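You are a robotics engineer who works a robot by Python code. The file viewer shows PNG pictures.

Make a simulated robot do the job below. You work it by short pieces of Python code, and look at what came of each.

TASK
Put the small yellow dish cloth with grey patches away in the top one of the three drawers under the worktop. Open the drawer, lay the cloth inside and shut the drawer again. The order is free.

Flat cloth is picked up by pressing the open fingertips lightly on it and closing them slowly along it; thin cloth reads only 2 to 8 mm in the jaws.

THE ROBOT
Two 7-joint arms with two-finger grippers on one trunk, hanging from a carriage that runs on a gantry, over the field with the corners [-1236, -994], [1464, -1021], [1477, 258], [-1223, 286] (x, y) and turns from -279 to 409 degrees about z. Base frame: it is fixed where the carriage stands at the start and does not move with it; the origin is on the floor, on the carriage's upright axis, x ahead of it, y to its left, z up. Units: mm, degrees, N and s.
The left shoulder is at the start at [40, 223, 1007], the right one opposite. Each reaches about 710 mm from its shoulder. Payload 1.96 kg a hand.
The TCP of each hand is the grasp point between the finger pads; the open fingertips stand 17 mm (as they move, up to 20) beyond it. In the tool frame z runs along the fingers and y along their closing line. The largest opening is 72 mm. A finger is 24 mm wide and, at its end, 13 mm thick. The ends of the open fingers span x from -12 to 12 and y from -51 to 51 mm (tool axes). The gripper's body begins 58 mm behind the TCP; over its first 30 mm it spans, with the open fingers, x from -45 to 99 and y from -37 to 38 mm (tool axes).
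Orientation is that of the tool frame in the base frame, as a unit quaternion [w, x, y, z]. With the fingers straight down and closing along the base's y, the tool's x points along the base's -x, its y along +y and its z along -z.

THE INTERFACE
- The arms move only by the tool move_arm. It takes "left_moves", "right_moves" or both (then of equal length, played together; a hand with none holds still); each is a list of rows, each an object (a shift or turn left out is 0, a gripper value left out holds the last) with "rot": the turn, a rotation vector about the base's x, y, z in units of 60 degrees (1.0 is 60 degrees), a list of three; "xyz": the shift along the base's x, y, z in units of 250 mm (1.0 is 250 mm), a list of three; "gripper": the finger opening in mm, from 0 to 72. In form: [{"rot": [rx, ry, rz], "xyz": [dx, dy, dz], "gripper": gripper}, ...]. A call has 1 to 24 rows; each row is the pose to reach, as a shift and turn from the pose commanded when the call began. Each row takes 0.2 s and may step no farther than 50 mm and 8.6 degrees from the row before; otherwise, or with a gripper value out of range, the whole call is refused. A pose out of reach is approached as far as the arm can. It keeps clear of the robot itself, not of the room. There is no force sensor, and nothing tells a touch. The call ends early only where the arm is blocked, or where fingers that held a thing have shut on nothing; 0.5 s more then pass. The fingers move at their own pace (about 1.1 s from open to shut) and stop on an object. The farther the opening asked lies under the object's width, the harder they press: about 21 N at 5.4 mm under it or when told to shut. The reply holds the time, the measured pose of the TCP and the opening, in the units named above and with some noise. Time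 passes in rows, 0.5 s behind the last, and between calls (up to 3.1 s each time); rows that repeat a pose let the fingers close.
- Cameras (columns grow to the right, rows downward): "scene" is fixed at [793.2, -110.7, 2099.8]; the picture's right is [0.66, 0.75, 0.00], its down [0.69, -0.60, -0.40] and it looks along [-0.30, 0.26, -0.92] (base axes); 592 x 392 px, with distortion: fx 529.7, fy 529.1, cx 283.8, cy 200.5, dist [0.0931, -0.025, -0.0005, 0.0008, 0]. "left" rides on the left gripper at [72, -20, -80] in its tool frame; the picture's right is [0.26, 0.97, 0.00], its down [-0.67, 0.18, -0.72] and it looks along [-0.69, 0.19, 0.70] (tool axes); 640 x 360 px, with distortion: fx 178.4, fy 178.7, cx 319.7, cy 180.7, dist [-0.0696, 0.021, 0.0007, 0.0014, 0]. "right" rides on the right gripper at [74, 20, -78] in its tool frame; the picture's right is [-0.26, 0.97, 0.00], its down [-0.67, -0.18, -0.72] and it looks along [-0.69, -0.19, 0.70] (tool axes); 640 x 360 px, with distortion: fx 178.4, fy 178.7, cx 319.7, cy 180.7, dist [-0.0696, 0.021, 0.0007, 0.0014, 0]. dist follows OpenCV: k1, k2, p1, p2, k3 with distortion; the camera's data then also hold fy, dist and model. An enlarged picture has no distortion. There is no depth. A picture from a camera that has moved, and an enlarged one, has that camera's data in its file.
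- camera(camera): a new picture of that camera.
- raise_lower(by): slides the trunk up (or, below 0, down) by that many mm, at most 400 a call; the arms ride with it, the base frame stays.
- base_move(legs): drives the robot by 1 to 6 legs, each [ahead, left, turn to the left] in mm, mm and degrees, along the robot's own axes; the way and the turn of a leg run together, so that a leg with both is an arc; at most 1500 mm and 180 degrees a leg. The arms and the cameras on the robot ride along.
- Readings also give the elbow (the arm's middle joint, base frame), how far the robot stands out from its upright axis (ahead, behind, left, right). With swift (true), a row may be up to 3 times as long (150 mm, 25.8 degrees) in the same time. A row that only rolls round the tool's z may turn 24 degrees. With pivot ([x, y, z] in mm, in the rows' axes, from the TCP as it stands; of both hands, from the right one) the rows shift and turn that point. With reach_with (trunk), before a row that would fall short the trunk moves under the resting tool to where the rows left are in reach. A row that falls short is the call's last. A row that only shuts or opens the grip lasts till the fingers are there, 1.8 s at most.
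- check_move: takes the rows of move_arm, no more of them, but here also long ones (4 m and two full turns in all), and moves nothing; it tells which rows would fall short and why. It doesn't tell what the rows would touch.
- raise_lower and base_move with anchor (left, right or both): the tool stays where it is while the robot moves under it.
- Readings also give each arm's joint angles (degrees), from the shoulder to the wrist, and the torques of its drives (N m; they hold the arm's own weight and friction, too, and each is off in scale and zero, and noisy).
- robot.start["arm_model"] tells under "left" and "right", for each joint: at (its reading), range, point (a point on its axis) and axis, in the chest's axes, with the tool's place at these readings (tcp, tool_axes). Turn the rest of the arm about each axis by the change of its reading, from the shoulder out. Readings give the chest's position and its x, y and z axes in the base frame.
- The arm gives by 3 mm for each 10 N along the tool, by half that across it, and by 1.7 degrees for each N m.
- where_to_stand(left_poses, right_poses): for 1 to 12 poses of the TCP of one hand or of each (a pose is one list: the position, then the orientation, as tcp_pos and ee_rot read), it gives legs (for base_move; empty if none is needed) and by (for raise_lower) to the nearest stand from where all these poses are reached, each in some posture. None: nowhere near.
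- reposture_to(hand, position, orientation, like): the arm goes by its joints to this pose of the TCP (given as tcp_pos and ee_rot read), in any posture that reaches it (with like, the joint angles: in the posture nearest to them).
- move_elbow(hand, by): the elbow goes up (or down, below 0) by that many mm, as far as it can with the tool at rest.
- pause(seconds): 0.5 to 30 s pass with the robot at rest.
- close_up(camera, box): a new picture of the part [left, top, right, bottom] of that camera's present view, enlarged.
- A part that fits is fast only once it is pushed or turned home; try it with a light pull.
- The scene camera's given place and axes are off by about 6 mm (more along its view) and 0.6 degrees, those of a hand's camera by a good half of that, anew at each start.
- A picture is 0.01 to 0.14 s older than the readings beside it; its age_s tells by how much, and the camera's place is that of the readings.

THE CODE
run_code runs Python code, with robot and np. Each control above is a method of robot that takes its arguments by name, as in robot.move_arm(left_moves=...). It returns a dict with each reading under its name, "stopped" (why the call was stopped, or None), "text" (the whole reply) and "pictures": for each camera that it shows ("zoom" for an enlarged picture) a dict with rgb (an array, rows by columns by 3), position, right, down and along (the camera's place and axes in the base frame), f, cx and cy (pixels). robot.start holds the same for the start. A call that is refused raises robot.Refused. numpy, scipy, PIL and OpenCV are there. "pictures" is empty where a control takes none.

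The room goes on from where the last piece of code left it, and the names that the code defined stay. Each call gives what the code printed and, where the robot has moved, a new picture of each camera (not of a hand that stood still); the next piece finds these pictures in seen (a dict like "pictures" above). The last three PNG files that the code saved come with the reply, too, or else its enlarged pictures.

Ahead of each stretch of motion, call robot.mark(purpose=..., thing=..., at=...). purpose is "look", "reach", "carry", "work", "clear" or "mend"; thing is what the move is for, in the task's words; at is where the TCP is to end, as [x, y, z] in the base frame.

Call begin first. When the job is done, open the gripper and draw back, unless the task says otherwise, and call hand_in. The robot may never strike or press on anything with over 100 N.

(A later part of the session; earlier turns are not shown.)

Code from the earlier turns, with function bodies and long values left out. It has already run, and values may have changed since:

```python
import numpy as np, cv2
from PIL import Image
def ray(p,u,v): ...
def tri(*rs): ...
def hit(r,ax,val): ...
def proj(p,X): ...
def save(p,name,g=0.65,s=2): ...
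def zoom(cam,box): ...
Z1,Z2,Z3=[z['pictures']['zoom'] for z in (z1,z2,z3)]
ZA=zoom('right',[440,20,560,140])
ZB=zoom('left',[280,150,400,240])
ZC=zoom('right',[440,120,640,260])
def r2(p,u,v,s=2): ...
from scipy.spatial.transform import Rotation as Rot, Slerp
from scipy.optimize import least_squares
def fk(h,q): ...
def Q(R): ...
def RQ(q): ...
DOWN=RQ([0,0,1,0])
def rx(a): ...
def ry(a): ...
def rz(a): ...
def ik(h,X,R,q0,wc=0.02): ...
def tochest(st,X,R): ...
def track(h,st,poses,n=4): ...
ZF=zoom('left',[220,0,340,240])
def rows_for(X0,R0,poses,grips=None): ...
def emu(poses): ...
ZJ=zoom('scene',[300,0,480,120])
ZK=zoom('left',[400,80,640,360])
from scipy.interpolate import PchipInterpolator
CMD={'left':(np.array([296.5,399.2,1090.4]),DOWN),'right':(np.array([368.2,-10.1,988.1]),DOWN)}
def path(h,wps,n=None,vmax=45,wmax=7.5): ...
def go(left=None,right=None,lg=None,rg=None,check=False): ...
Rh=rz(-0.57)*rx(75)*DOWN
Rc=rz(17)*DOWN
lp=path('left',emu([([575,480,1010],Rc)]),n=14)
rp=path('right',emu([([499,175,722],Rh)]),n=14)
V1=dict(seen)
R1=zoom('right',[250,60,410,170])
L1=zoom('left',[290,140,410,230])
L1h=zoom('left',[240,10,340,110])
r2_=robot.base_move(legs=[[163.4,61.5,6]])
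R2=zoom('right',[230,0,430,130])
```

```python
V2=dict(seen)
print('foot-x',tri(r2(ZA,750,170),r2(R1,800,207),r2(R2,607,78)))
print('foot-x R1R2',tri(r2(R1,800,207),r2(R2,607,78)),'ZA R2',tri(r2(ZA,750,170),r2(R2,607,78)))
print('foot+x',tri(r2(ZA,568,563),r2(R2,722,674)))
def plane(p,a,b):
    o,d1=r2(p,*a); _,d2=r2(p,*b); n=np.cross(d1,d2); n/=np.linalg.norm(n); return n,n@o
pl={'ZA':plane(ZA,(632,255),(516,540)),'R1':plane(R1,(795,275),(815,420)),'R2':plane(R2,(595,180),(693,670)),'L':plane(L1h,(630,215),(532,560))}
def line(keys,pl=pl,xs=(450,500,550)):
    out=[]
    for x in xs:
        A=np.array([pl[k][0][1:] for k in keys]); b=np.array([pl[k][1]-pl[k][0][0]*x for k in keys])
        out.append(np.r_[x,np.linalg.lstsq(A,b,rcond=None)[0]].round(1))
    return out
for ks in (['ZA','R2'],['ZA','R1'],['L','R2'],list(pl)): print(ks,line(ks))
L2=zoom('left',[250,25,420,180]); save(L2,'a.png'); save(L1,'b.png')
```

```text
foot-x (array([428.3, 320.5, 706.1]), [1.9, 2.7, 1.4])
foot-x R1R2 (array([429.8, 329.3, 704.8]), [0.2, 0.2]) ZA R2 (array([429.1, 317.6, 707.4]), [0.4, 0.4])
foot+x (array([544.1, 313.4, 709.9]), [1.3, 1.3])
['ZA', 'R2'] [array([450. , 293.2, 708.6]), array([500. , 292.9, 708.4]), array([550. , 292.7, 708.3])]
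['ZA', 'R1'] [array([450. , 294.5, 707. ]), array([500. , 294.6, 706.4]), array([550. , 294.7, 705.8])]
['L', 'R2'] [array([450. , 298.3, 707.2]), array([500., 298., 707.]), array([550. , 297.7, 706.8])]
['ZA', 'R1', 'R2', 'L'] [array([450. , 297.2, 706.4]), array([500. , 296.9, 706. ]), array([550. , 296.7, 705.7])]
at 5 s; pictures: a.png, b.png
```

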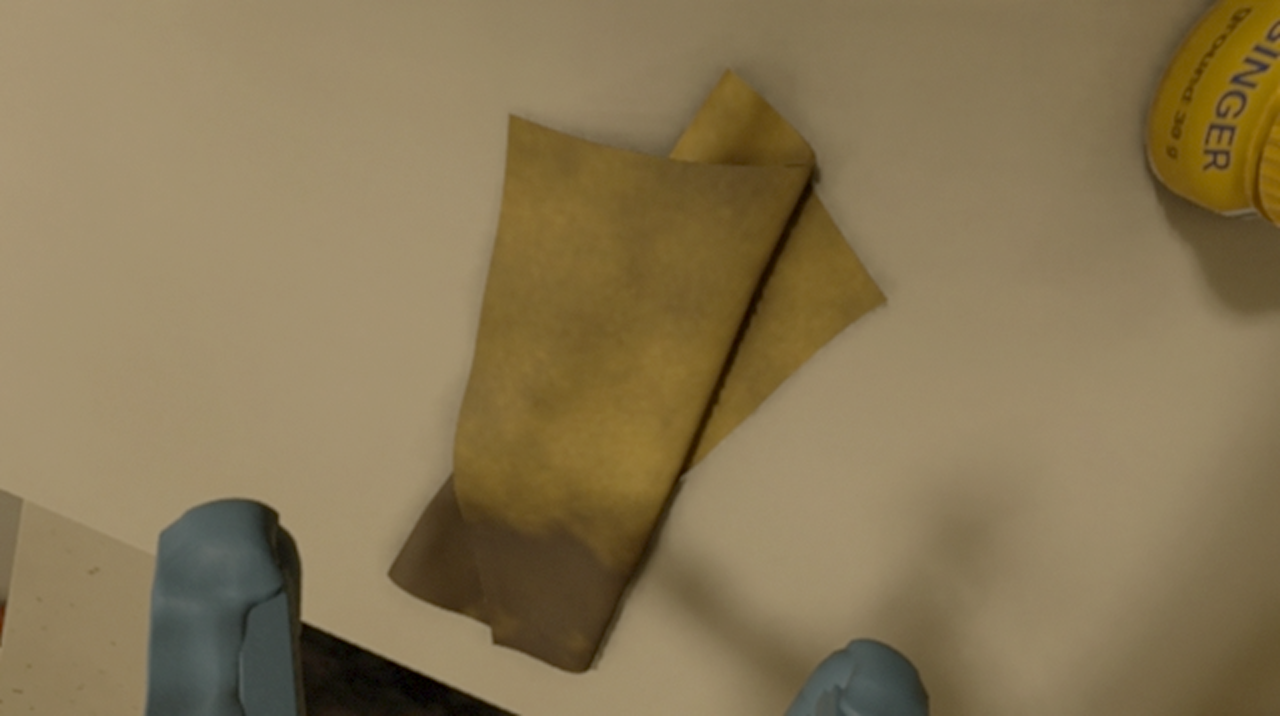

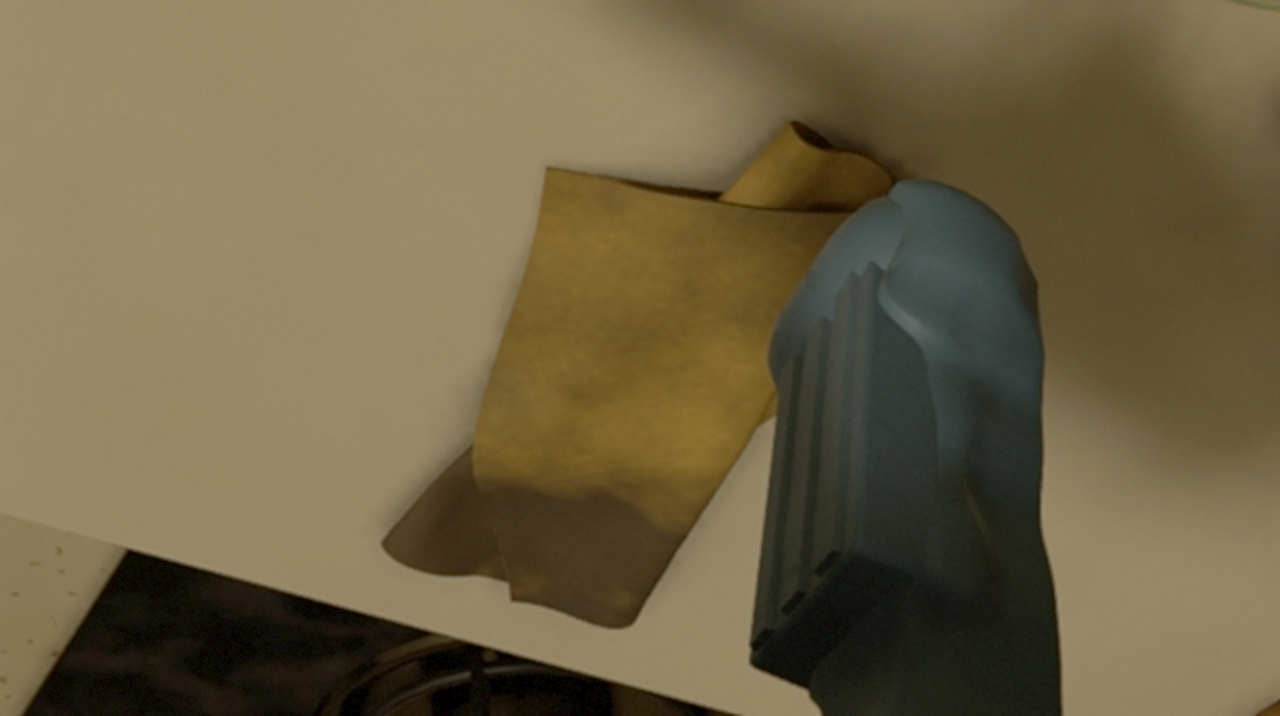

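```python
def ob(name,cam,view,p,u,v,s=2,sig=1.0): 
    o,d=r2(p,u,v,s); OBS.append(dict(n=name,cam=cam,view=view,o=o,d=d,R=np.array([p['right'],p['down'],p['along']]).T,sig=sig))
OBS=[]
ob('f1','scene','s',Z1,223,108,1);ob('f1','right','r0',ZA,750,170);ob('f1','right','r1',R1,800,207);ob('f1','right','r2',R2,607,78)
ob('f2','scene','s',Z1,310,203,1);ob('f2','right','r0',ZA,568,563);ob('f2','right','r2',R2,722,674)
ob('g1','scene','s',Z1,211,175,1);ob('g1','right','r0',ZA,393,96);ob('g1','right','r1',R1,274,303)
ob('g2','scene','s',Z1,292,258,1);ob('g2','right','r0',ZA,318,402);ob('g2','right','r1',R1,413,561)
ob('c1','scene','s',Z2,157,226,1);ob('c1','left','l0',ZB,413,253);ob('c1','right','r0',ZC,1256,60);ob('c1','left','l1',L1,547,168);ob('c1','left','l2',L2,510,114)
ob('c2','scene','s',Z2,249,109,1);ob('c2','left','l0',ZB,742,272);ob('c2','left','l2',L2,886,300)
ob('c3','scene','s',Z2,340,345,1,2);ob('c3','left','l0',ZB,399,502,2,2);ob('c3','right','r0',ZC,978,352,2,2);ob('c3','left','l1',L1,383,544,2,2);ob('c3','left','l2',L2,389,575,2,2)
ob('c4','scene','s',Z2,402,310,1);ob('c4','left','l0',ZB,503,530);ob('c4','right','r0',ZC,1122,351);ob('c4','left','l1',L1,511,601);ob('c4','left','l2',L2,493,643)
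ob('c5','scene','s',Z2,163,152,1,2);ob('c5','left','l0',ZB,558,207,2,2);ob('c5','left','l1',L1,792,123,2,2);ob('c5','left','l2',L2,729,69,2,2)
ob('w','scene','s',Z1,468,306,1,1.5);ob('w','right','r0',ZC,444,463,2,1.5);ob('w','left','l0',ZF,583,631,2,2);ob('w','left','l2',V2['left'],167,118,1,2)
ob('u','scene','s',Z1,422,279,1);ob('u','right','r0',ZC,428,340);ob('u','right','r2',V2['right'],415.5,186,1,2);ob('u','right','r1',V1['right'],406,175.5,1,3)
def BA(flat=()):
    names=sorted({o['n'] for o in OBS}); cams=['scene','left','right']; views=sorted({o['view'] for o in OBS})
    X0=np.array([tri(*[(o['o'],o['d']) for o in OBS if o['n']==n])[0] for n in names])
    def f(x):
        C=x[:18].reshape(3,6); V=x[18:18+6*len(views)].reshape(-1,6); X=x[18+6*len(views):].reshape(-1,3)
        r=[C[0]/[4,4,8,.4,.4,.4],C[1]/[2.2,2.2,2.2,.22,.22,.22],C[2]/[2.2,2.2,2.2,.22,.22,.22],(V/[.6,.6,.6,.1,.1,.1]).ravel()]
        for o in OBS:
            c=C[cams.index(o['cam'])]+V[views.index(o['view'])]
            oo=o['o']+o['R']@c[:3]; d=o['d']+np.cross(o['R']@np.radians(c[3:]),o['d'])
            v=X[names.index(o['n'])]-oo
            r.append(np.cross(v,d)/(o['sig']*(0.4+0.0007*np.linalg.norm(v))))
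        return np.concatenate(r)
    s=least_squares(f,np.r_[np.zeros(18+6*len(views)),X0.ravel()])
    sd=np.sqrt(np.diag(np.linalg.inv(s.jac.T@s.jac)))
    print('cost',2*s.cost,'n',2*len(OBS)-3*len(names)); print(s.x[:18].reshape(3,6).round(2))
    X=s.x[18+6*len(views):].reshape(-1,3); SD=sd[18+6*len(views):].reshape(-1,3)
    for n,a,b in zip(names,X,SD): print(n,a.round(1),b.round(1))
    return dict(zip(cams,s.x[:18].reshape(3,6))),dict(zip(names,X)),dict(zip(views,s.x[18:18+6*len(views)].reshape(-1,6)))
CC,XX,VV=BA()
def fix(p,cam,view=None):
    c=CC[cam]+(VV[view] if view else 0); R=np.array([p['right'],p['down'],p['along']]).T; q=dict(p)
    q['position']=p['position']+R@c[:3]; M=Rot.from_rotvec(R@np.radians(c[3:]))
    for k in ('right','down','along'): q[k]=M.apply(np.array(p[k]))
    return q
pl={'ZA':plane(fix(ZA,'right','r0'),(632,255),(516,540)),'R1':plane(fix(R1,'right','r1'),(795,275),(815,420)),'R2':plane(fix(R2,'right','r2'),(595,180),(693,670)),'L':plane(fix(L1h,'left','l1'),(630,215),(532,560))}
for ks in (['ZA','R2'],['ZA','R1'],['L','R2'],list(pl)): print(ks,line(ks,pl))
```

```text
cost 27.28975318871168 n 53
[[-2.35  0.11  3.61  0.13 -0.35  0.  ]
 [ 1.11 -3.43  2.67 -0.05  0.16  0.  ]
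 [ 1.95  3.78 -1.61 -0.14  0.21  0.14]]
c1 [545.6 445.6 849.6] [1.7 1.5 1.4]
c2 [525.5 553.2 850.6] [1.8 1.6 1.9]
c3 [681.7 472.8 852.9] [2.4 1.8 2. ]
c4 [689.2 518.5 854.6] [2.1 1.7 1.7]
c5 [510.9 484.  852.7] [1.9 1.7 2.3]
f1 [432.6 324.3 708.7] [1.8 1.6 1.8]
f2 [552.  321.3 710.5] [2.  1.7 1.8]
g1 [432.2 322.4 530. ] [2.1 2.2 2.8]
g2 [552.4 322.4 529.5] [2.4 2.  2.7]
u [678.1 313.6 809.1] [2.2 1.4 1.5]
w [721.8 313.3 847. ] [2.3 1.6 1.7]
['ZA', 'R2'] [array([450. , 300.7, 709. ]), array([500. , 300.7, 708.8]), array([550. , 300.6, 708.6])]
['ZA', 'R1'] [array([450. , 300.8, 708.9]), array([500. , 301.1, 708.3]), array([550. , 301.3, 707.8])]
['L', 'R2'] [array([450. , 300.5, 709.1]), array([500. , 300.3, 708.9]), array([550. , 300.1, 708.8])]
['ZA', 'R1', 'R2', 'L'] [array([450. , 300.6, 709. ]), array([500. , 300.5, 708.7]), array([550. , 300.3, 708.4])]
at 5 s; pictures: none, as the robot has not moved
```

```python
Rh=rz(-0.57)*rx(81)*DOWN
G=np.array([492,295.5,709.6])
ax=Rh.apply([0,0,1])
rp=path('right',[(G-45*ax,Rh),(G,Rh)],n=8)
if 'every row' in go(right=rp,rg=30,check=True):
    robot.mark(purpose='reach',thing='handle of the top drawer',at=G.tolist())
    r3=go(right=rp,rg=30)
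    R3=zoom('right',[220,20,440,240]); save(R3,'a.png')
    pl['R3']=None
```

```text
every row is in reach
time: 7.5
left_tcp_pos: [575.7, 477.8, 1011.0]
left_ee_rot: [0.0, -0.148, 0.989, 0.002]
left_finger_gap: 72.2
left_joint angles: [144.1, 10.7, -27.0, 61.6, -42.8, -78.9, 25.3]
left_joint torques: [12.87, -3.43, -0.01, -6.36, -0.05, -0.05, 0.05]
left_elbow: [337.4, 374.8, 1200.5]
right_tcp_pos: [492.5, 295.6, 710.0]
right_ee_rot: [0.002, 0.001, 0.762, 0.647]
right_finger_gap: 30.1
right_joint angles: [65.2, -1.0, 56.0, 67.8, -27.9, -9.2, -13.4]
right_joint torques: [11.31, -2.93, 6.52, 0.74, -1.79, -0.1, -0.02]
right_elbow: [446.7, -100.7, 883.8]
right joints allow a turn about the tool's z of: [260.0, -190.0]
trunk travel left (down, up): [-330.0, 510.0]
robot x, y, heading: [158.3, 69.4, 6.0]
stands out: [504.0, 94.0, 423.0, 284.0]
chest position: [158.3, 70.5, 1008.0]
chest axes: [[0.9947, 0.1028, 0.0], [-0.1028, 0.9947, 0.0], [0.0, 0.0, 1.0]]
at 7 s; pictures: scene, right, a.png
```

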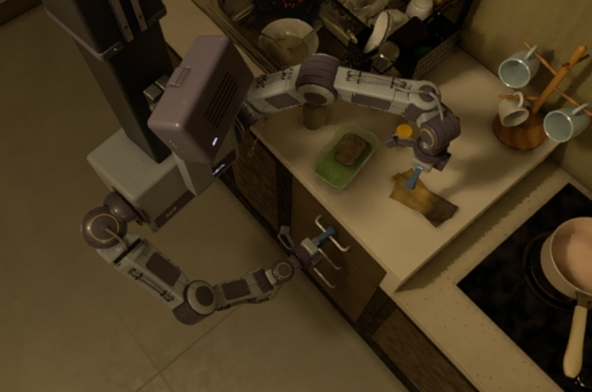

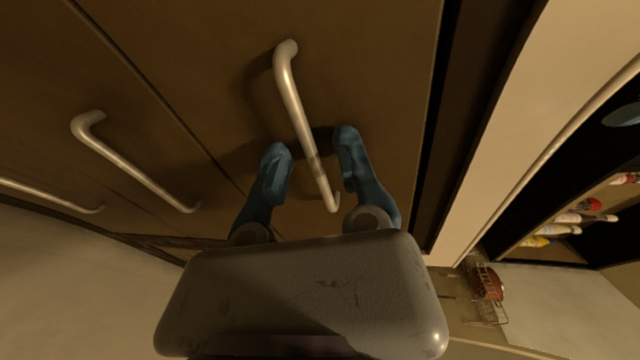

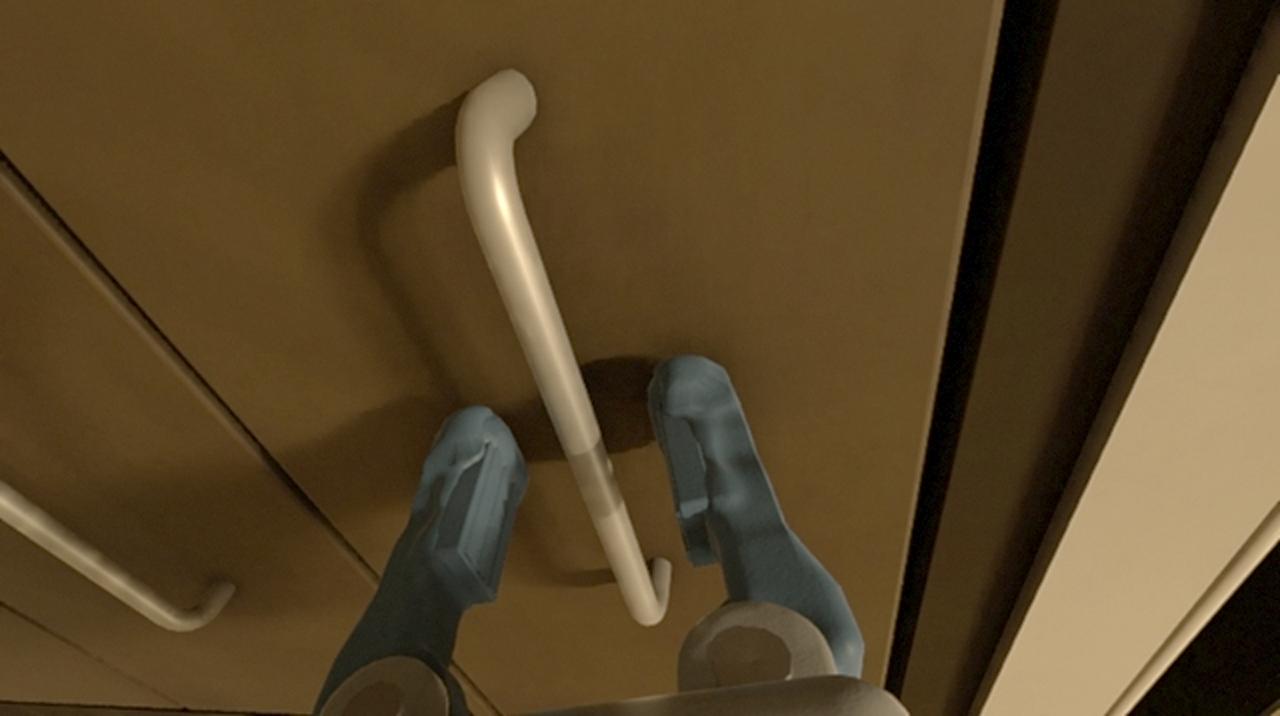

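```python
ob('f1','right','r3',R3,508,102);ob('f2','right','r3',R3,660,566);ob('g2','right','r3',R3,222,588)
CC,XX,VV=BA()
pl={'ZA':plane(fix(ZA,'right','r0'),(632,255),(516,540)),'R1':plane(fix(R1,'right','r1'),(795,275),(815,420)),'R2':plane(fix(R2,'right','r2'),(595,180),(693,670)),'L':plane(fix(L1h,'left','l1'),(630,215),(532,560)),'R3':plane(fix(R3,'right','r3'),(505,235),(638,592))}
bar=line(list(pl),pl); print(bar)
ZS0=zoom('scene',[330,230,420,300])
assert abs(bar[1][2]-709)<2 and abs(bar[1][1]-300.5)<3
robot.mark(purpose='reach',thing='handle of the top drawer',at=G.tolist())
r4=go(right=[(G,Rh)],rg=0)
R4=zoom('right',[220,20,500,280])
U=rz(-0.57).apply([0,-1,0])
if 3<r4['right_finger_gap']<13:
    GO=G+230*U
    rp=path('right',[(GO,Rh)],n=16)
    if 'every row' in go(right=rp,check=True):
        robot.mark(purpose='work',thing='top drawer (pull open)',at=GO.round().tolist())
        r5=go(right=rp)
```

```text
cost 31.903929846963067 n 59
[[-1.95 -0.2   3.59  0.1  -0.37 -0.01]
 [ 1.02 -3.8   3.02 -0.03  0.16 -0.01]
 [ 2.48  3.51 -1.35 -0.21  0.15  0.09]]
c1 [545.7 445.5 848.8] [1.7 1.4 1.3]
c2 [525.5 553.1 849.9] [1.7 1.6 1.8]
c3 [681.8 472.7 852.1] [2.4 1.7 2. ]
c4 [689.4 518.4 853.7] [2.  1.6 1.5]
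c5 [510.9 483.9 852. ] [1.9 1.6 2.2]
f1 [433.  323.9 708.2] [1.7 1.4 1.7]
f2 [552.2 321.5 709.8] [1.9 1.4 1.6]
g1 [432.6 321.7 529.8] [2.  2.  2.6]
g2 [552.5 321.3 529.3] [2.2 1.7 2.5]
u [678.3 313.6 808.5] [2.1 1.4 1.5]
w [721.9 313.2 846.5] [2.3 1.5 1.7]
[array([450. , 300.3, 708.8]), array([500. , 300.2, 708.6]), array([550. , 300.1, 708.3])]
time: 8.5
left_tcp_pos: [576.0, 479.8, 1011.3]
left_ee_rot: [0.0, -0.148, 0.989, 0.002]
left_finger_gap: 72.2
left_joint angles: [144.1, 10.7, -27.0, 61.6, -42.8, -78.9, 25.3]
left_joint torques: [13.04, -3.95, -0.16, -6.31, 0.0, -0.03, 0.05]
left_elbow: [337.4, 374.8, 1200.5]
right_tcp_pos: [492.3, 296.7, 709.2]
right_ee_rot: [0.0, 0.003, 0.76, 0.65]
right_finger_gap: 0.8
right_joint angles: [64.8, -1.3, 56.2, 67.2, -28.1, -9.6, -13.2]
right_joint torques: [11.21, -1.35, 5.32, 0.48, -1.4, -0.07, 0.01]
right_elbow: [444.1, -93.4, 884.1]
right joints allow a turn about the tool's z of: [260.0, -190.0]
trunk travel left (down, up): [-330.0, 510.0]
robot x, y, heading: [158.3, 69.4, 6.0]
stands out: [504.0, 94.0, 423.0, 284.0]
chest position: [159.2, 70.4, 1007.3]
chest axes: [[0.9947, 0.1029, 0.0001], [-0.1029, 0.9947, 0.0006], [0.0, -0.0006, 1.0]]
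at 8 s; pictures: scene, right, 057_zoom.png, 059_zoom.png
```

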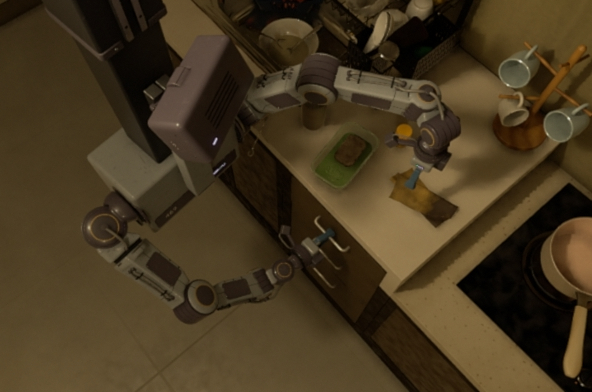

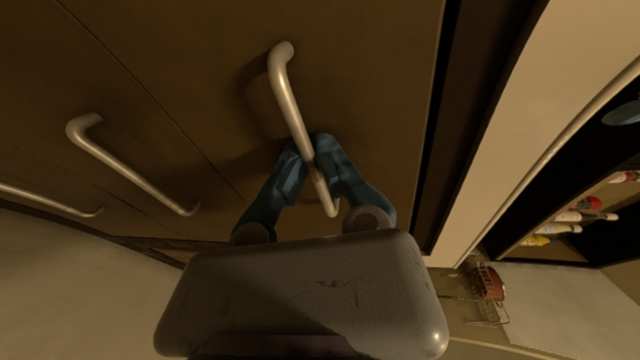

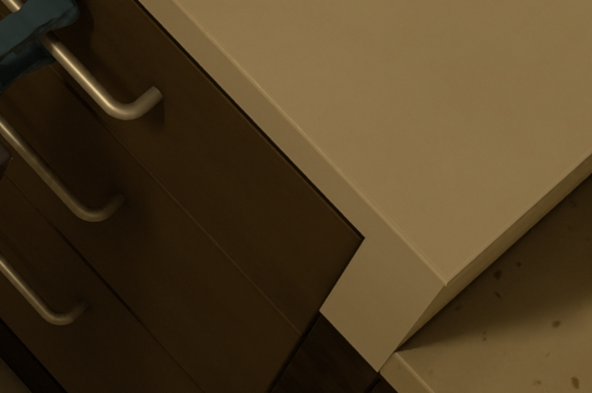

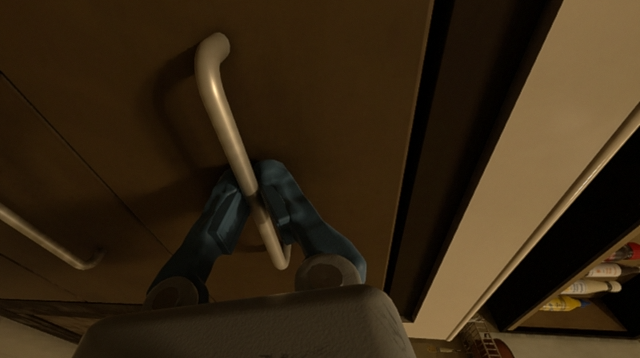

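```python
save(zoom('right',[255,110,385,225]),'a.png',g=0.5); save(zoom('scene',[295,205,365,260]),'b.png',g=0.5)
```

```text
at 8 s; pictures: a.png, b.png
```

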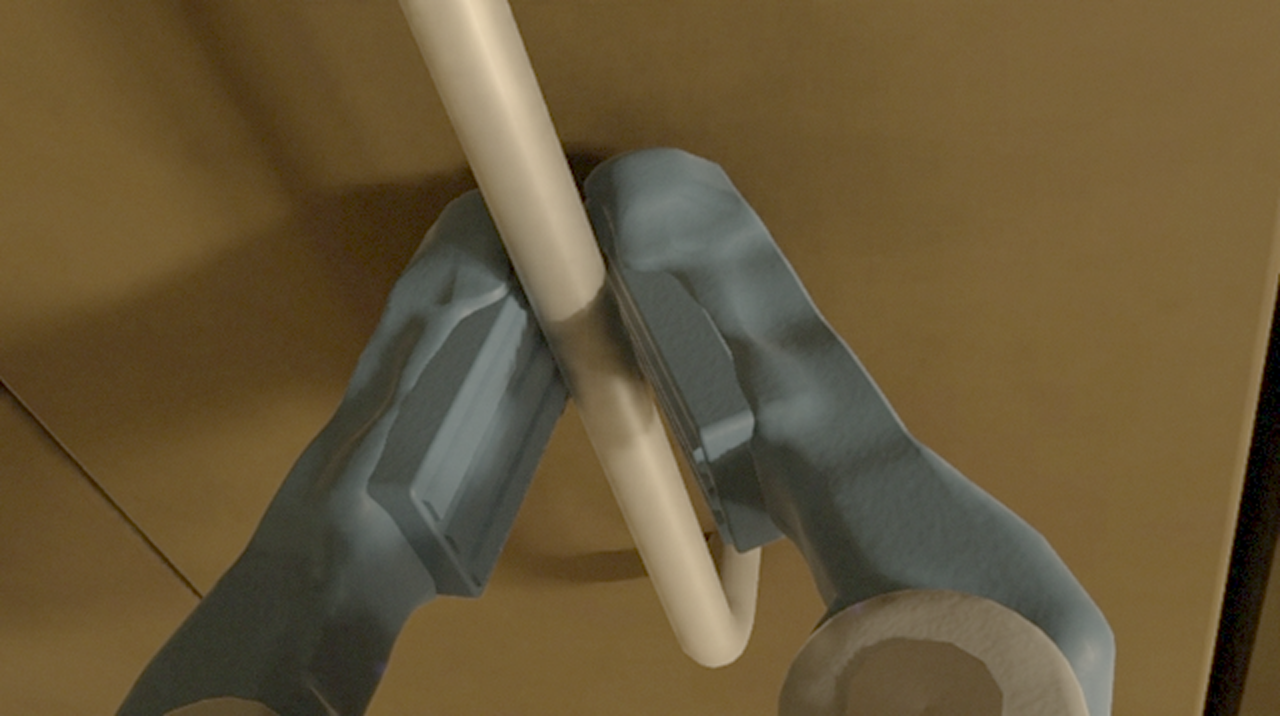

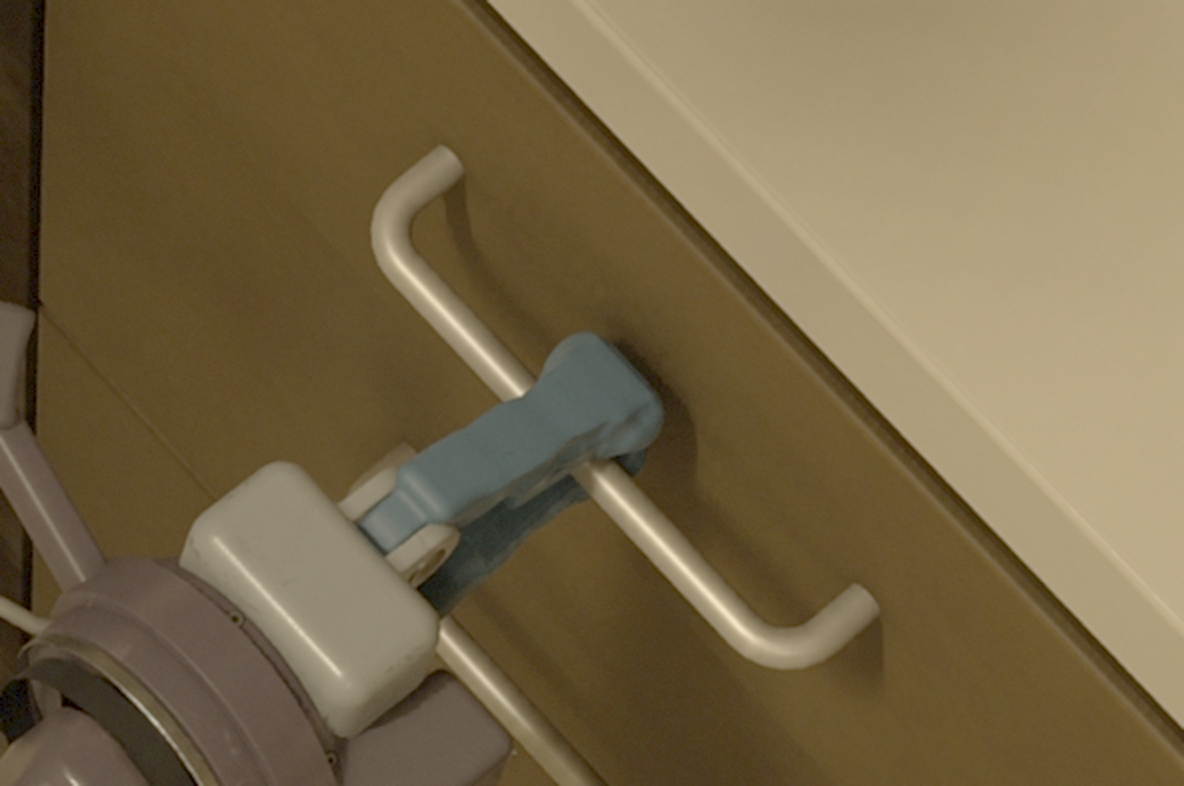

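```python
GO=G+230*U
rp=path('right',[(GO,Rh)],n=16)
if 'every row' in go(right=rp,check=True):
    robot.mark(purpose='work',thing='top drawer',at=GO.round().tolist())
    r5=go(right=rp)
    ZD=zoom('scene',[220,160,420,350]); save(ZD,'a.png',g=0.5)
```

```text
every row is in reach
time: 12.0
left_tcp_pos: [576.0, 479.7, 1011.4]
left_ee_rot: [0.0, -0.148, 0.989, 0.002]
left_finger_gap: 72.2
left_joint angles: [144.1, 10.8, -27.0, 61.7, -42.8, -78.9, 25.3]
left_joint torques: [12.85, -4.47, -0.28, -6.22, -0.02, 0.01, 0.04]
left_elbow: [337.4, 374.8, 1200.5]
right_tcp_pos: [490.2, 68.6, 710.5]
right_ee_rot: [0.002, 0.003, 0.76, 0.65]
right_finger_gap: 0.8
right_joint angles: [75.4, 38.0, 39.3, 98.5, -39.9, -23.1, -24.8]
right_joint torques: [10.92, 2.46, 4.48, 1.87, -1.85, -0.52, -0.01]
right_elbow: [438.2, -273.4, 931.2]
right joints allow a turn about the tool's z of: [220.0, -160.0]
trunk travel left (down, up): [-330.0, 510.0]
robot x, y, heading: [158.3, 69.4, 6.0]
stands out: [504.0, 94.0, 423.0, 444.0]
chest position: [159.2, 70.4, 1007.4]
chest axes: [[0.9947, 0.1028, 0.0001], [-0.1028, 0.9947, 0.0006], [0.0, -0.0006, 1.0]]
at 12 s; pictures: scene, right, a.png
```

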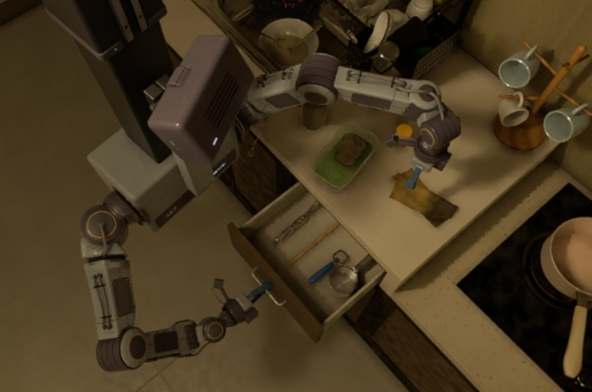

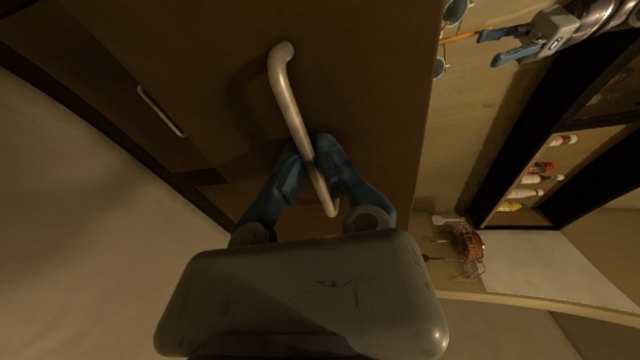

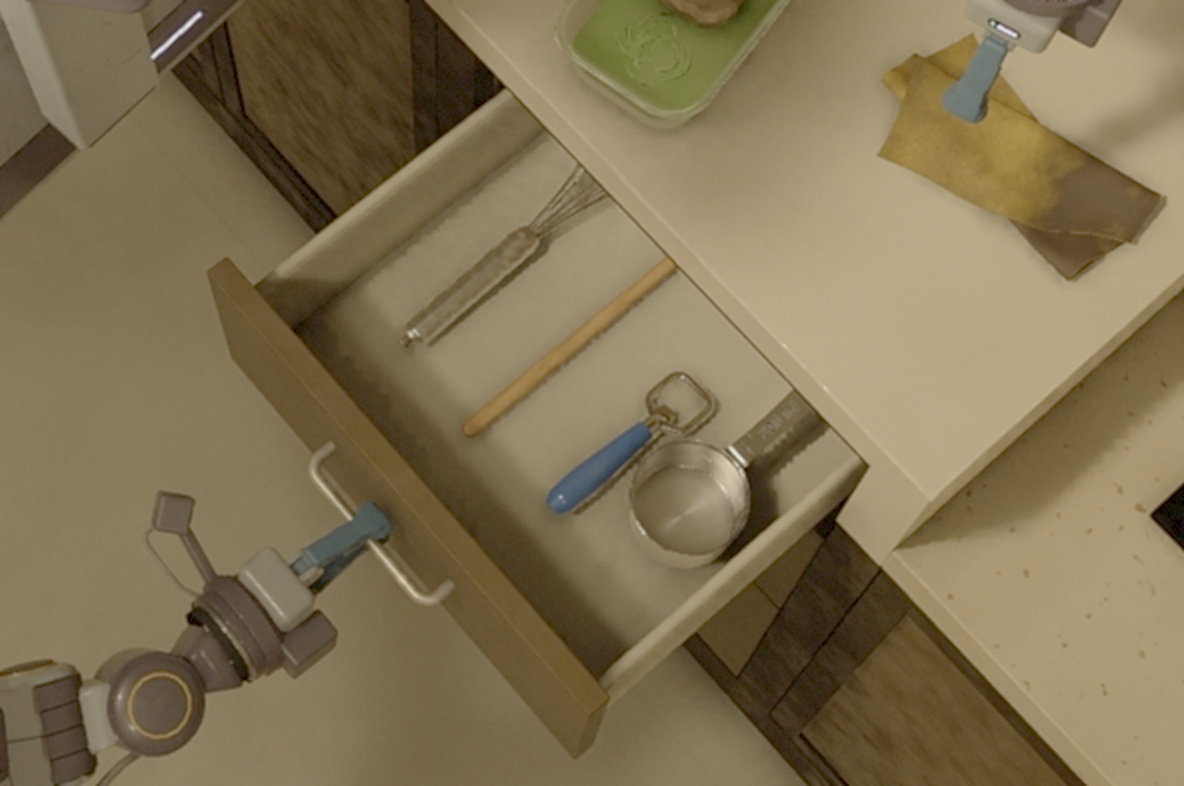

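```python
D=fix(ZD,'scene','s')
yf=322.5-228
print('front outer top corners',hit(r2(D,208,273),1,yf+1.8),hit(r2(D,590,718),1,yf-1.8))
print('front bottom',hit(r2(D,231,357),1,yf+1.8),hit(r2(D,577,758),1,yf-1.8))
zt=785
print('front inner top corners',hit(r2(D,227,258),2,zt),hit(r2(D,609,699),2,zt))
for z in (740,755,770): print('side tops',z,hit(r2(D,275,278),2,z),hit(r2(D,510,97),2,z),hit(r2(D,601,680),2,z),hit(r2(D,851,457),2,z))
for z in (640,660,680,700):
    print(z,'floor-left edge',hit(r2(D,297,327),2,z),hit(r2(D,546,130),2,z),'whisk end',hit(r2(D,404,343),2,z+8),'spoon end',hit(r2(D,467,432),2,z+6),hit(r2(D,673,265),2,z+6),'opener',hit(r2(D,551,507),2,z+8),'cup',hit(r2(D,680,515),2,z))
C2=fix(L2,'left','l2')
for nm,uv,z in [('left edge',(455,460),857),('left edge',(475,360),855),('left edge',(495,240),852),('right fold',(680,472),855),('right fold',(725,360),855),('right fold',(770,255),855),('right fold',(630,575),855),('far',(585,670),855)]:
    print(nm,hit(r2(C2,*uv),2,z))
```

```text
front outer top corners [306.2  96.3 772.6] [675.   92.7 769.3]
front bottom [303.2  96.3 596.8] [675.   92.7 613.6]
front inner top corners [310.7 109.9 785. ] [675.6 106.1 785. ]
side tops 740 [326.  132.6 740. ] [328.9 336.7 740. ] [660.  117.7 740. ] [660.5 332.5 740. ]
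side tops 755 [331.2 129.9 755. ] [334.  331.8 755. ] [661.4 115.1 755. ] [661.9 327.6 755. ]
side tops 770 [336.3 127.2 770. ] [339.1 326.8 770. ] [662.9 112.6 770. ] [663.3 322.7 770. ]
640 floor-left edge [330.3 139.1 640. ] [331.9 371.9 640. ] whisk end [390.7 186.4 648. ] spoon end [467.2 177.7 646. ] [470.4 367.6 646. ] opener [544.1 185.6 648. ] cup [603.9 249.4 640. ]
660 floor-left edge [336.6 135.6 660. ] [338.2 365.3 660. ] whisk end [396.2 182.2 668. ] spoon end [471.6 173.7 666. ] [474.8 361.  666. ] opener [547.5 181.5 668. ] cup [606.4 244.4 660. ]
680 floor-left edge [343.  132.2 680. ] [344.5 358.6 680. ] whisk end [401.7 178.1 688. ] spoon end [476.1 169.7 686. ] [479.2 354.4 686. ] opener [550.9 177.4 688. ] cup [609.  239.5 680. ]
700 floor-left edge [349.3 128.7 700. ] [350.8 352.  700. ] whisk end [407.2 174.  708. ] spoon end [480.5 165.8 706. ] [483.6 347.8 706. ] opener [554.3 173.3 708. ] cup [611.6 234.5 700. ]
left edge [628.1 472.4 857. ]
left edge [598.7 463.9 855. ]
left edge [569.9 454.6 852. ]
right fold [594.8 534.8 855. ]
right fold [560.6 524.3 855. ]
right fold [533.8 516.8 855. ]
right fold [635.3 544.2 855. ]
far [681.5 555.3 855. ]
at 12 s; pictures: none, as the robot has not moved
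```

```python
CMD['left']=(np.array([575.8,479.3,1011.1]),RQ([0,-0.148,0.989,0.0015]))
Rc=rz(14)*DOWN
GC=np.array([609,503,866.])
lp=path('left',[([604,499.5,925],Rc),(GC+[0,0,14],Rc)],n=7)
if 'every row' in go(left=lp,check=True):
    robot.mark(purpose='reach',thing='small yellow dish cloth',at=GC.tolist())
    r6=go(left=lp)
    L3=zoom('left',[160,0,500,280]); save(L3,'a.png')
    ZL=zoom('scene',[380,155,470,235]); save(ZL,'b.png')
```

```text
every row is in reach
time: 14.4
left_tcp_pos: [608.6, 502.8, 879.3]
left_ee_rot: [-0.001, -0.123, 0.992, -0.002]
left_finger_gap: 72.2
left_joint angles: [125.1, 12.3, -29.5, 58.1, -40.2, -62.3, 17.9]
left_joint torques: [15.33, -3.76, -0.77, -5.66, -0.02, -0.04, 0.09]
left_elbow: [388.6, 385.8, 1133.4]
right_tcp_pos: [490.2, 68.3, 710.5]
right_ee_rot: [0.002, 0.003, 0.76, 0.65]
right_finger_gap: 0.8
right_joint angles: [75.4, 38.1, 39.3, 98.5, -39.9, -23.1, -24.8]
right_joint torques: [10.68, 2.06, 4.68, 1.72, -1.78, -0.43, 0.0]
right_elbow: [438.0, -272.9, 933.8]
left joints allow a turn about the tool's z of: [230.0, -250.0]
trunk travel left (down, up): [-330.0, 510.0]
robot x, y, heading: [158.3, 69.4, 6.0]
stands out: [538.0, 94.0, 439.0, 444.0]
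chest position: [159.2, 70.4, 1007.4]
chest axes: [[0.9947, 0.1028, 0.0001], [-0.1028, 0.9947, 0.0006], [0.0, -0.0006, 1.0]]
at 14 s; pictures: scene, left, a.png, b.png
```

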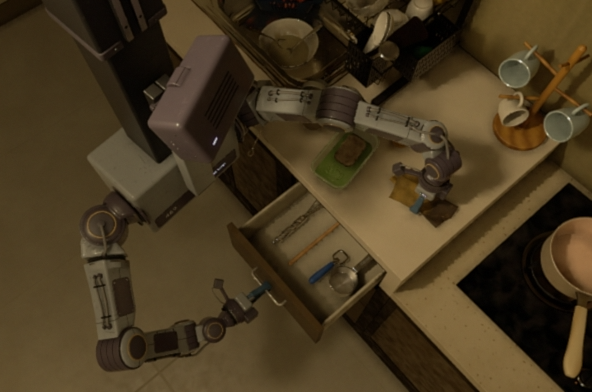

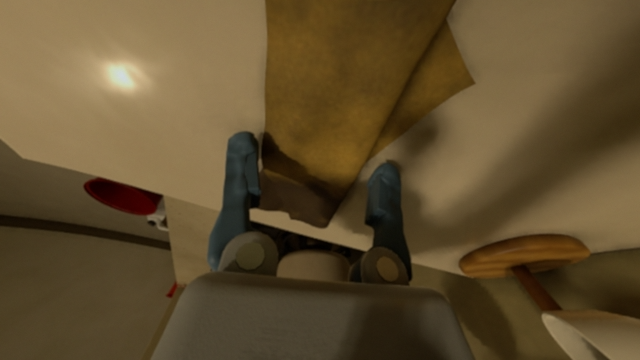

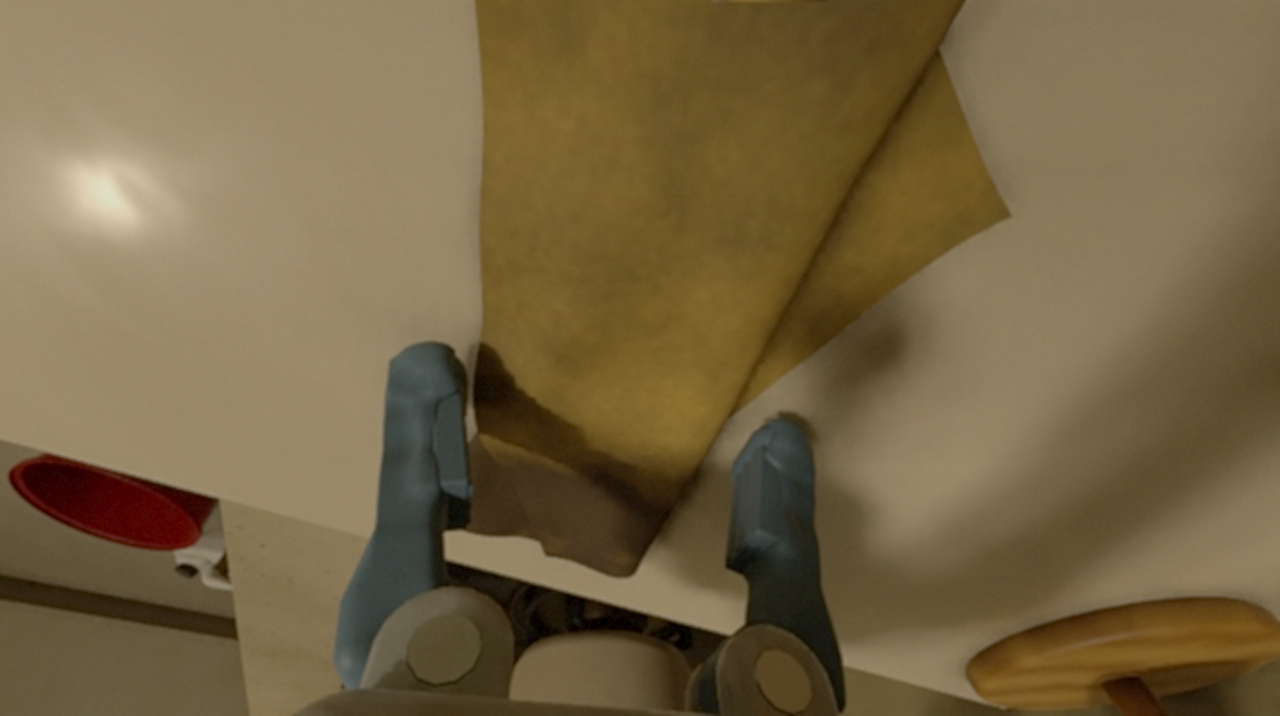

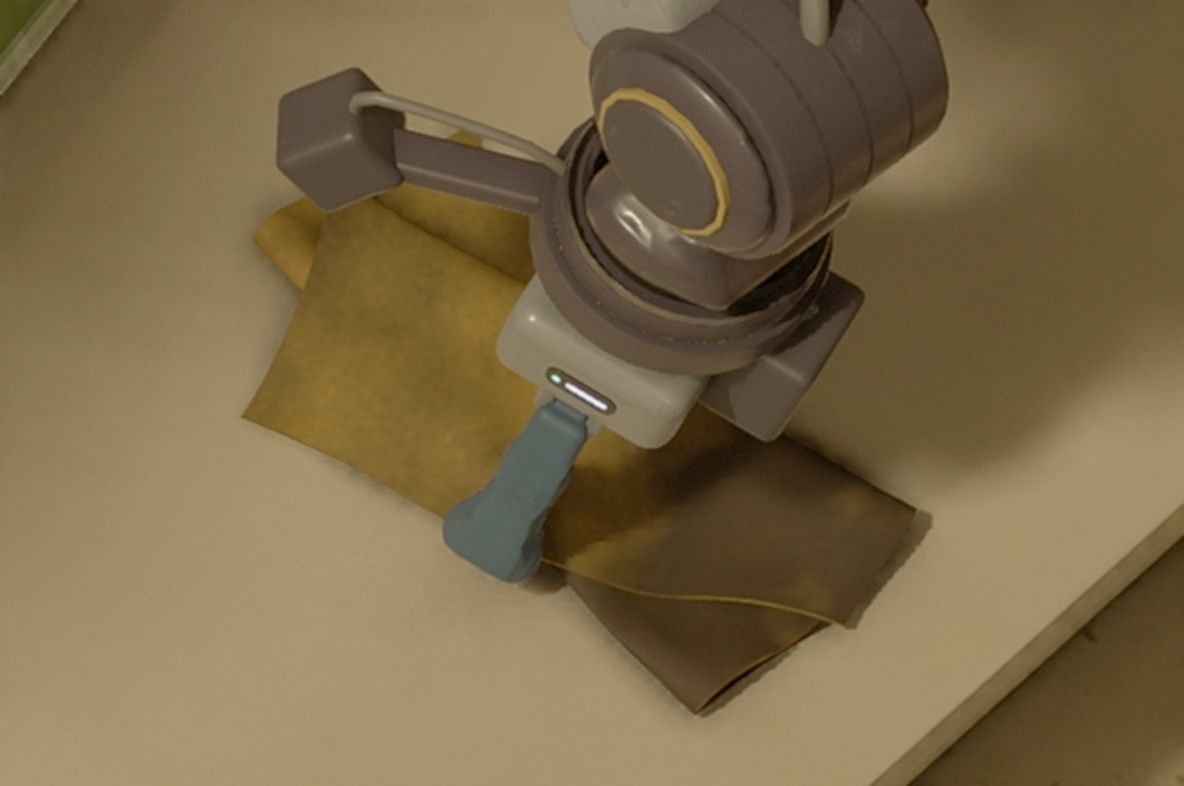

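```python
V3=dict(seen)
ob('c2','left','l3',L3,1011,216);ob('c4','left','l3',L3,546,555);ob('w','left','l3',V3['left'],22,158,1,3)
CC,XX,VV=BA()
C3=fix(L3,'left','l3')
T=np.array(r6['left_tcp_pos']); RT=RQ(r6['left_ee_rot'])
for nm,uv,z in [('l',(480,330),853),('l',(474,400),856),('l',(478,432),857),('r',(730,416),853),('r',(697,468),853),('r',(770,345),853)]:
    X=hit(r2(C3,*uv),2,z); print(nm,X,RT.inv().apply(X-T).round(1))
im=cv2.resize((255*(L3['rgb']/255.)**0.6).astype(np.uint8),None,fx=2,fy=2,interpolation=cv2.INTER_CUBIC)
for sy in (-1,1):
    pts=proj(C3,[T+RT.apply([x,sy*y,17]) for x,y in ((12,38),(12,51),(-12,51),(-12,38))])*2+.5
    cv2.polylines(im,[pts.round().astype(np.int32)],True,(255,0,0),1)
Image.fromarray(im).save('a.png')
```

```text
cost 37.282873706698254 n 65
[[-2.05 -0.3   4.84  0.1  -0.36 -0.01]
 [ 1.23 -4.57  3.66 -0.13  0.13  0.01]
 [ 2.81  3.41 -1.34 -0.21  0.16  0.1 ]]
c1 [545.7 445.5 849.1] [1.6 1.4 1.3]
c2 [525.5 552.8 851. ] [1.6 1.5 1.6]
c3 [681.5 472.5 852.6] [2.3 1.7 1.9]
c4 [688.9 517.8 854.4] [1.9 1.5 1.4]
c5 [511.1 483.8 852.2] [1.8 1.6 2.2]
f1 [433.1 324.  708.6] [1.7 1.4 1.7]
f2 [552.1 321.6 710.2] [1.9 1.3 1.6]
g1 [432.7 321.9 530.3] [2.  2.  2.6]
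g2 [552.5 321.4 529.8] [2.1 1.7 2.4]
u [678.1 313.6 808.9] [2.1 1.3 1.4]
w [721.4 313.1 847.3] [2.1 1.5 1.6]
l [604.4 464.2 853. ] [ 13.4 -36.3  26.5]
l [623.8 469.  856. ] [ -6.5 -36.4  23.4]
l [633.8 473.3 857. ] [-17.3 -34.7  22.4]
r [595.2 536.  853. ] [ 4.8 35.6 26.2]
r [617.7 541.  853. ] [-18.2  34.9  26.1]
r [572.1 529.7 853. ] [28.8 35.1 26.2]
at 14 s; pictures: a.png
```

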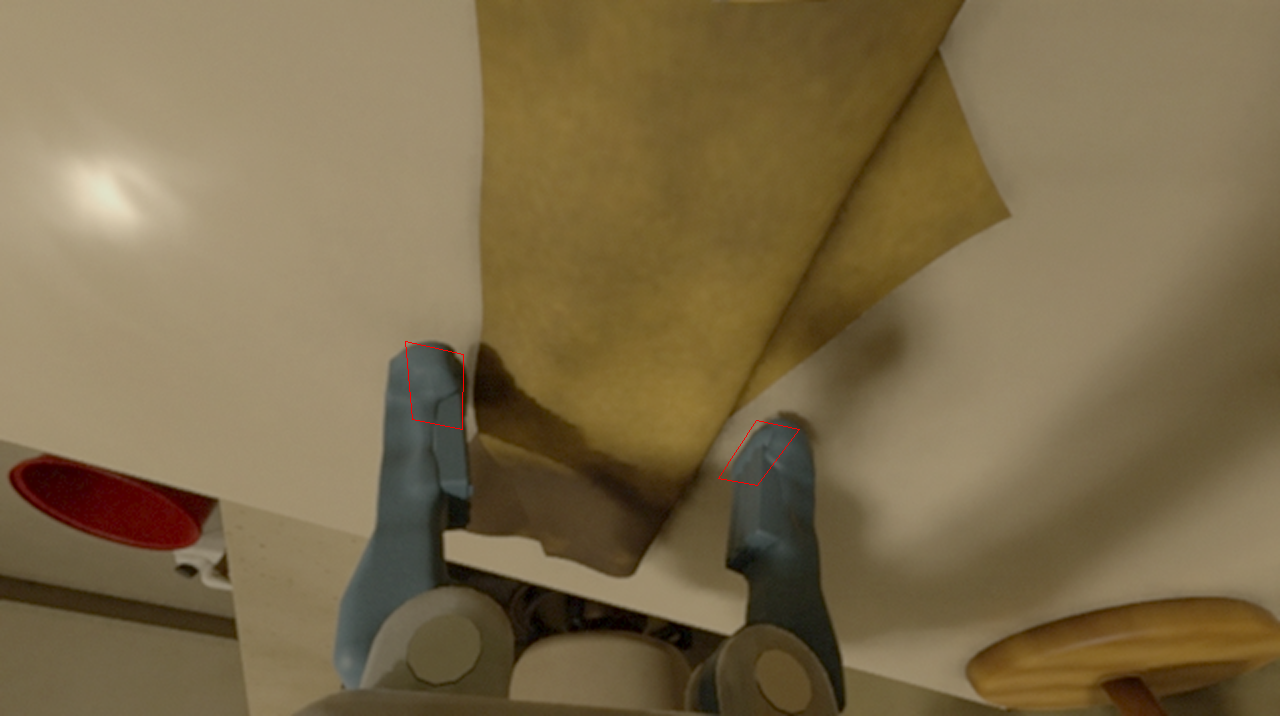

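```python
GC=np.array([609.3,502.8,865.5])
lp=[(GC+[0,0,6],Rc),(GC+[0,0,1],Rc),(GC,Rc)]
gs=[72,72,72]
for i,g in enumerate([66,60,53,46,39,32,25,18,10,0]):
    lp.append((GC+[0,0,min(1,0.2*i)],Rc)); gs.append(g)
robot.mark(purpose='reach',thing='small yellow dish cloth',at=GC.tolist())
r7=go(left=lp,lg=gs)
L4=zoom('left',[160,0,500,280]); save(L4,'a.png')
ZL=zoom('scene',[380,155,470,235]); save(ZL,'b.png')
```

```text
time: 25.1
left_tcp_pos: [608.6, 501.5, 868.0]
left_ee_rot: [0.001, -0.12, 0.993, 0.0]
left_finger_gap: 8.7
left_joint angles: [124.1, 11.4, -30.1, 59.3, -39.9, -60.0, 17.3]
left_joint torques: [11.2, -2.08, -1.08, -4.01, 0.11, 0.04, 0.04]
left_elbow: [390.9, 383.8, 1130.9]
right_tcp_pos: [490.3, 66.9, 710.0]
right_ee_rot: [0.002, 0.003, 0.76, 0.65]
right_finger_gap: 0.8
right_joint angles: [75.4, 38.1, 39.2, 98.6, -39.8, -23.0, -24.9]
right_joint torques: [10.88, 1.73, 5.04, 1.24, -1.79, -0.18, 0.0]
right_elbow: [438.0, -272.9, 933.8]
left joints allow a turn about the tool's z of: [230.0, -250.0]
trunk travel left (down, up): [-330.0, 510.0]
robot x, y, heading: [158.3, 69.4, 6.0]
stands out: [538.0, 94.0, 436.0, 444.0]
chest position: [159.4, 70.4, 1007.5]
chest axes: [[0.9947, 0.1028, 0.0002], [-0.1028, 0.9947, 0.0006], [-0.0001, -0.0006, 1.0]]
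at 25 s; pictures: scene, left, a.png, b.png
```

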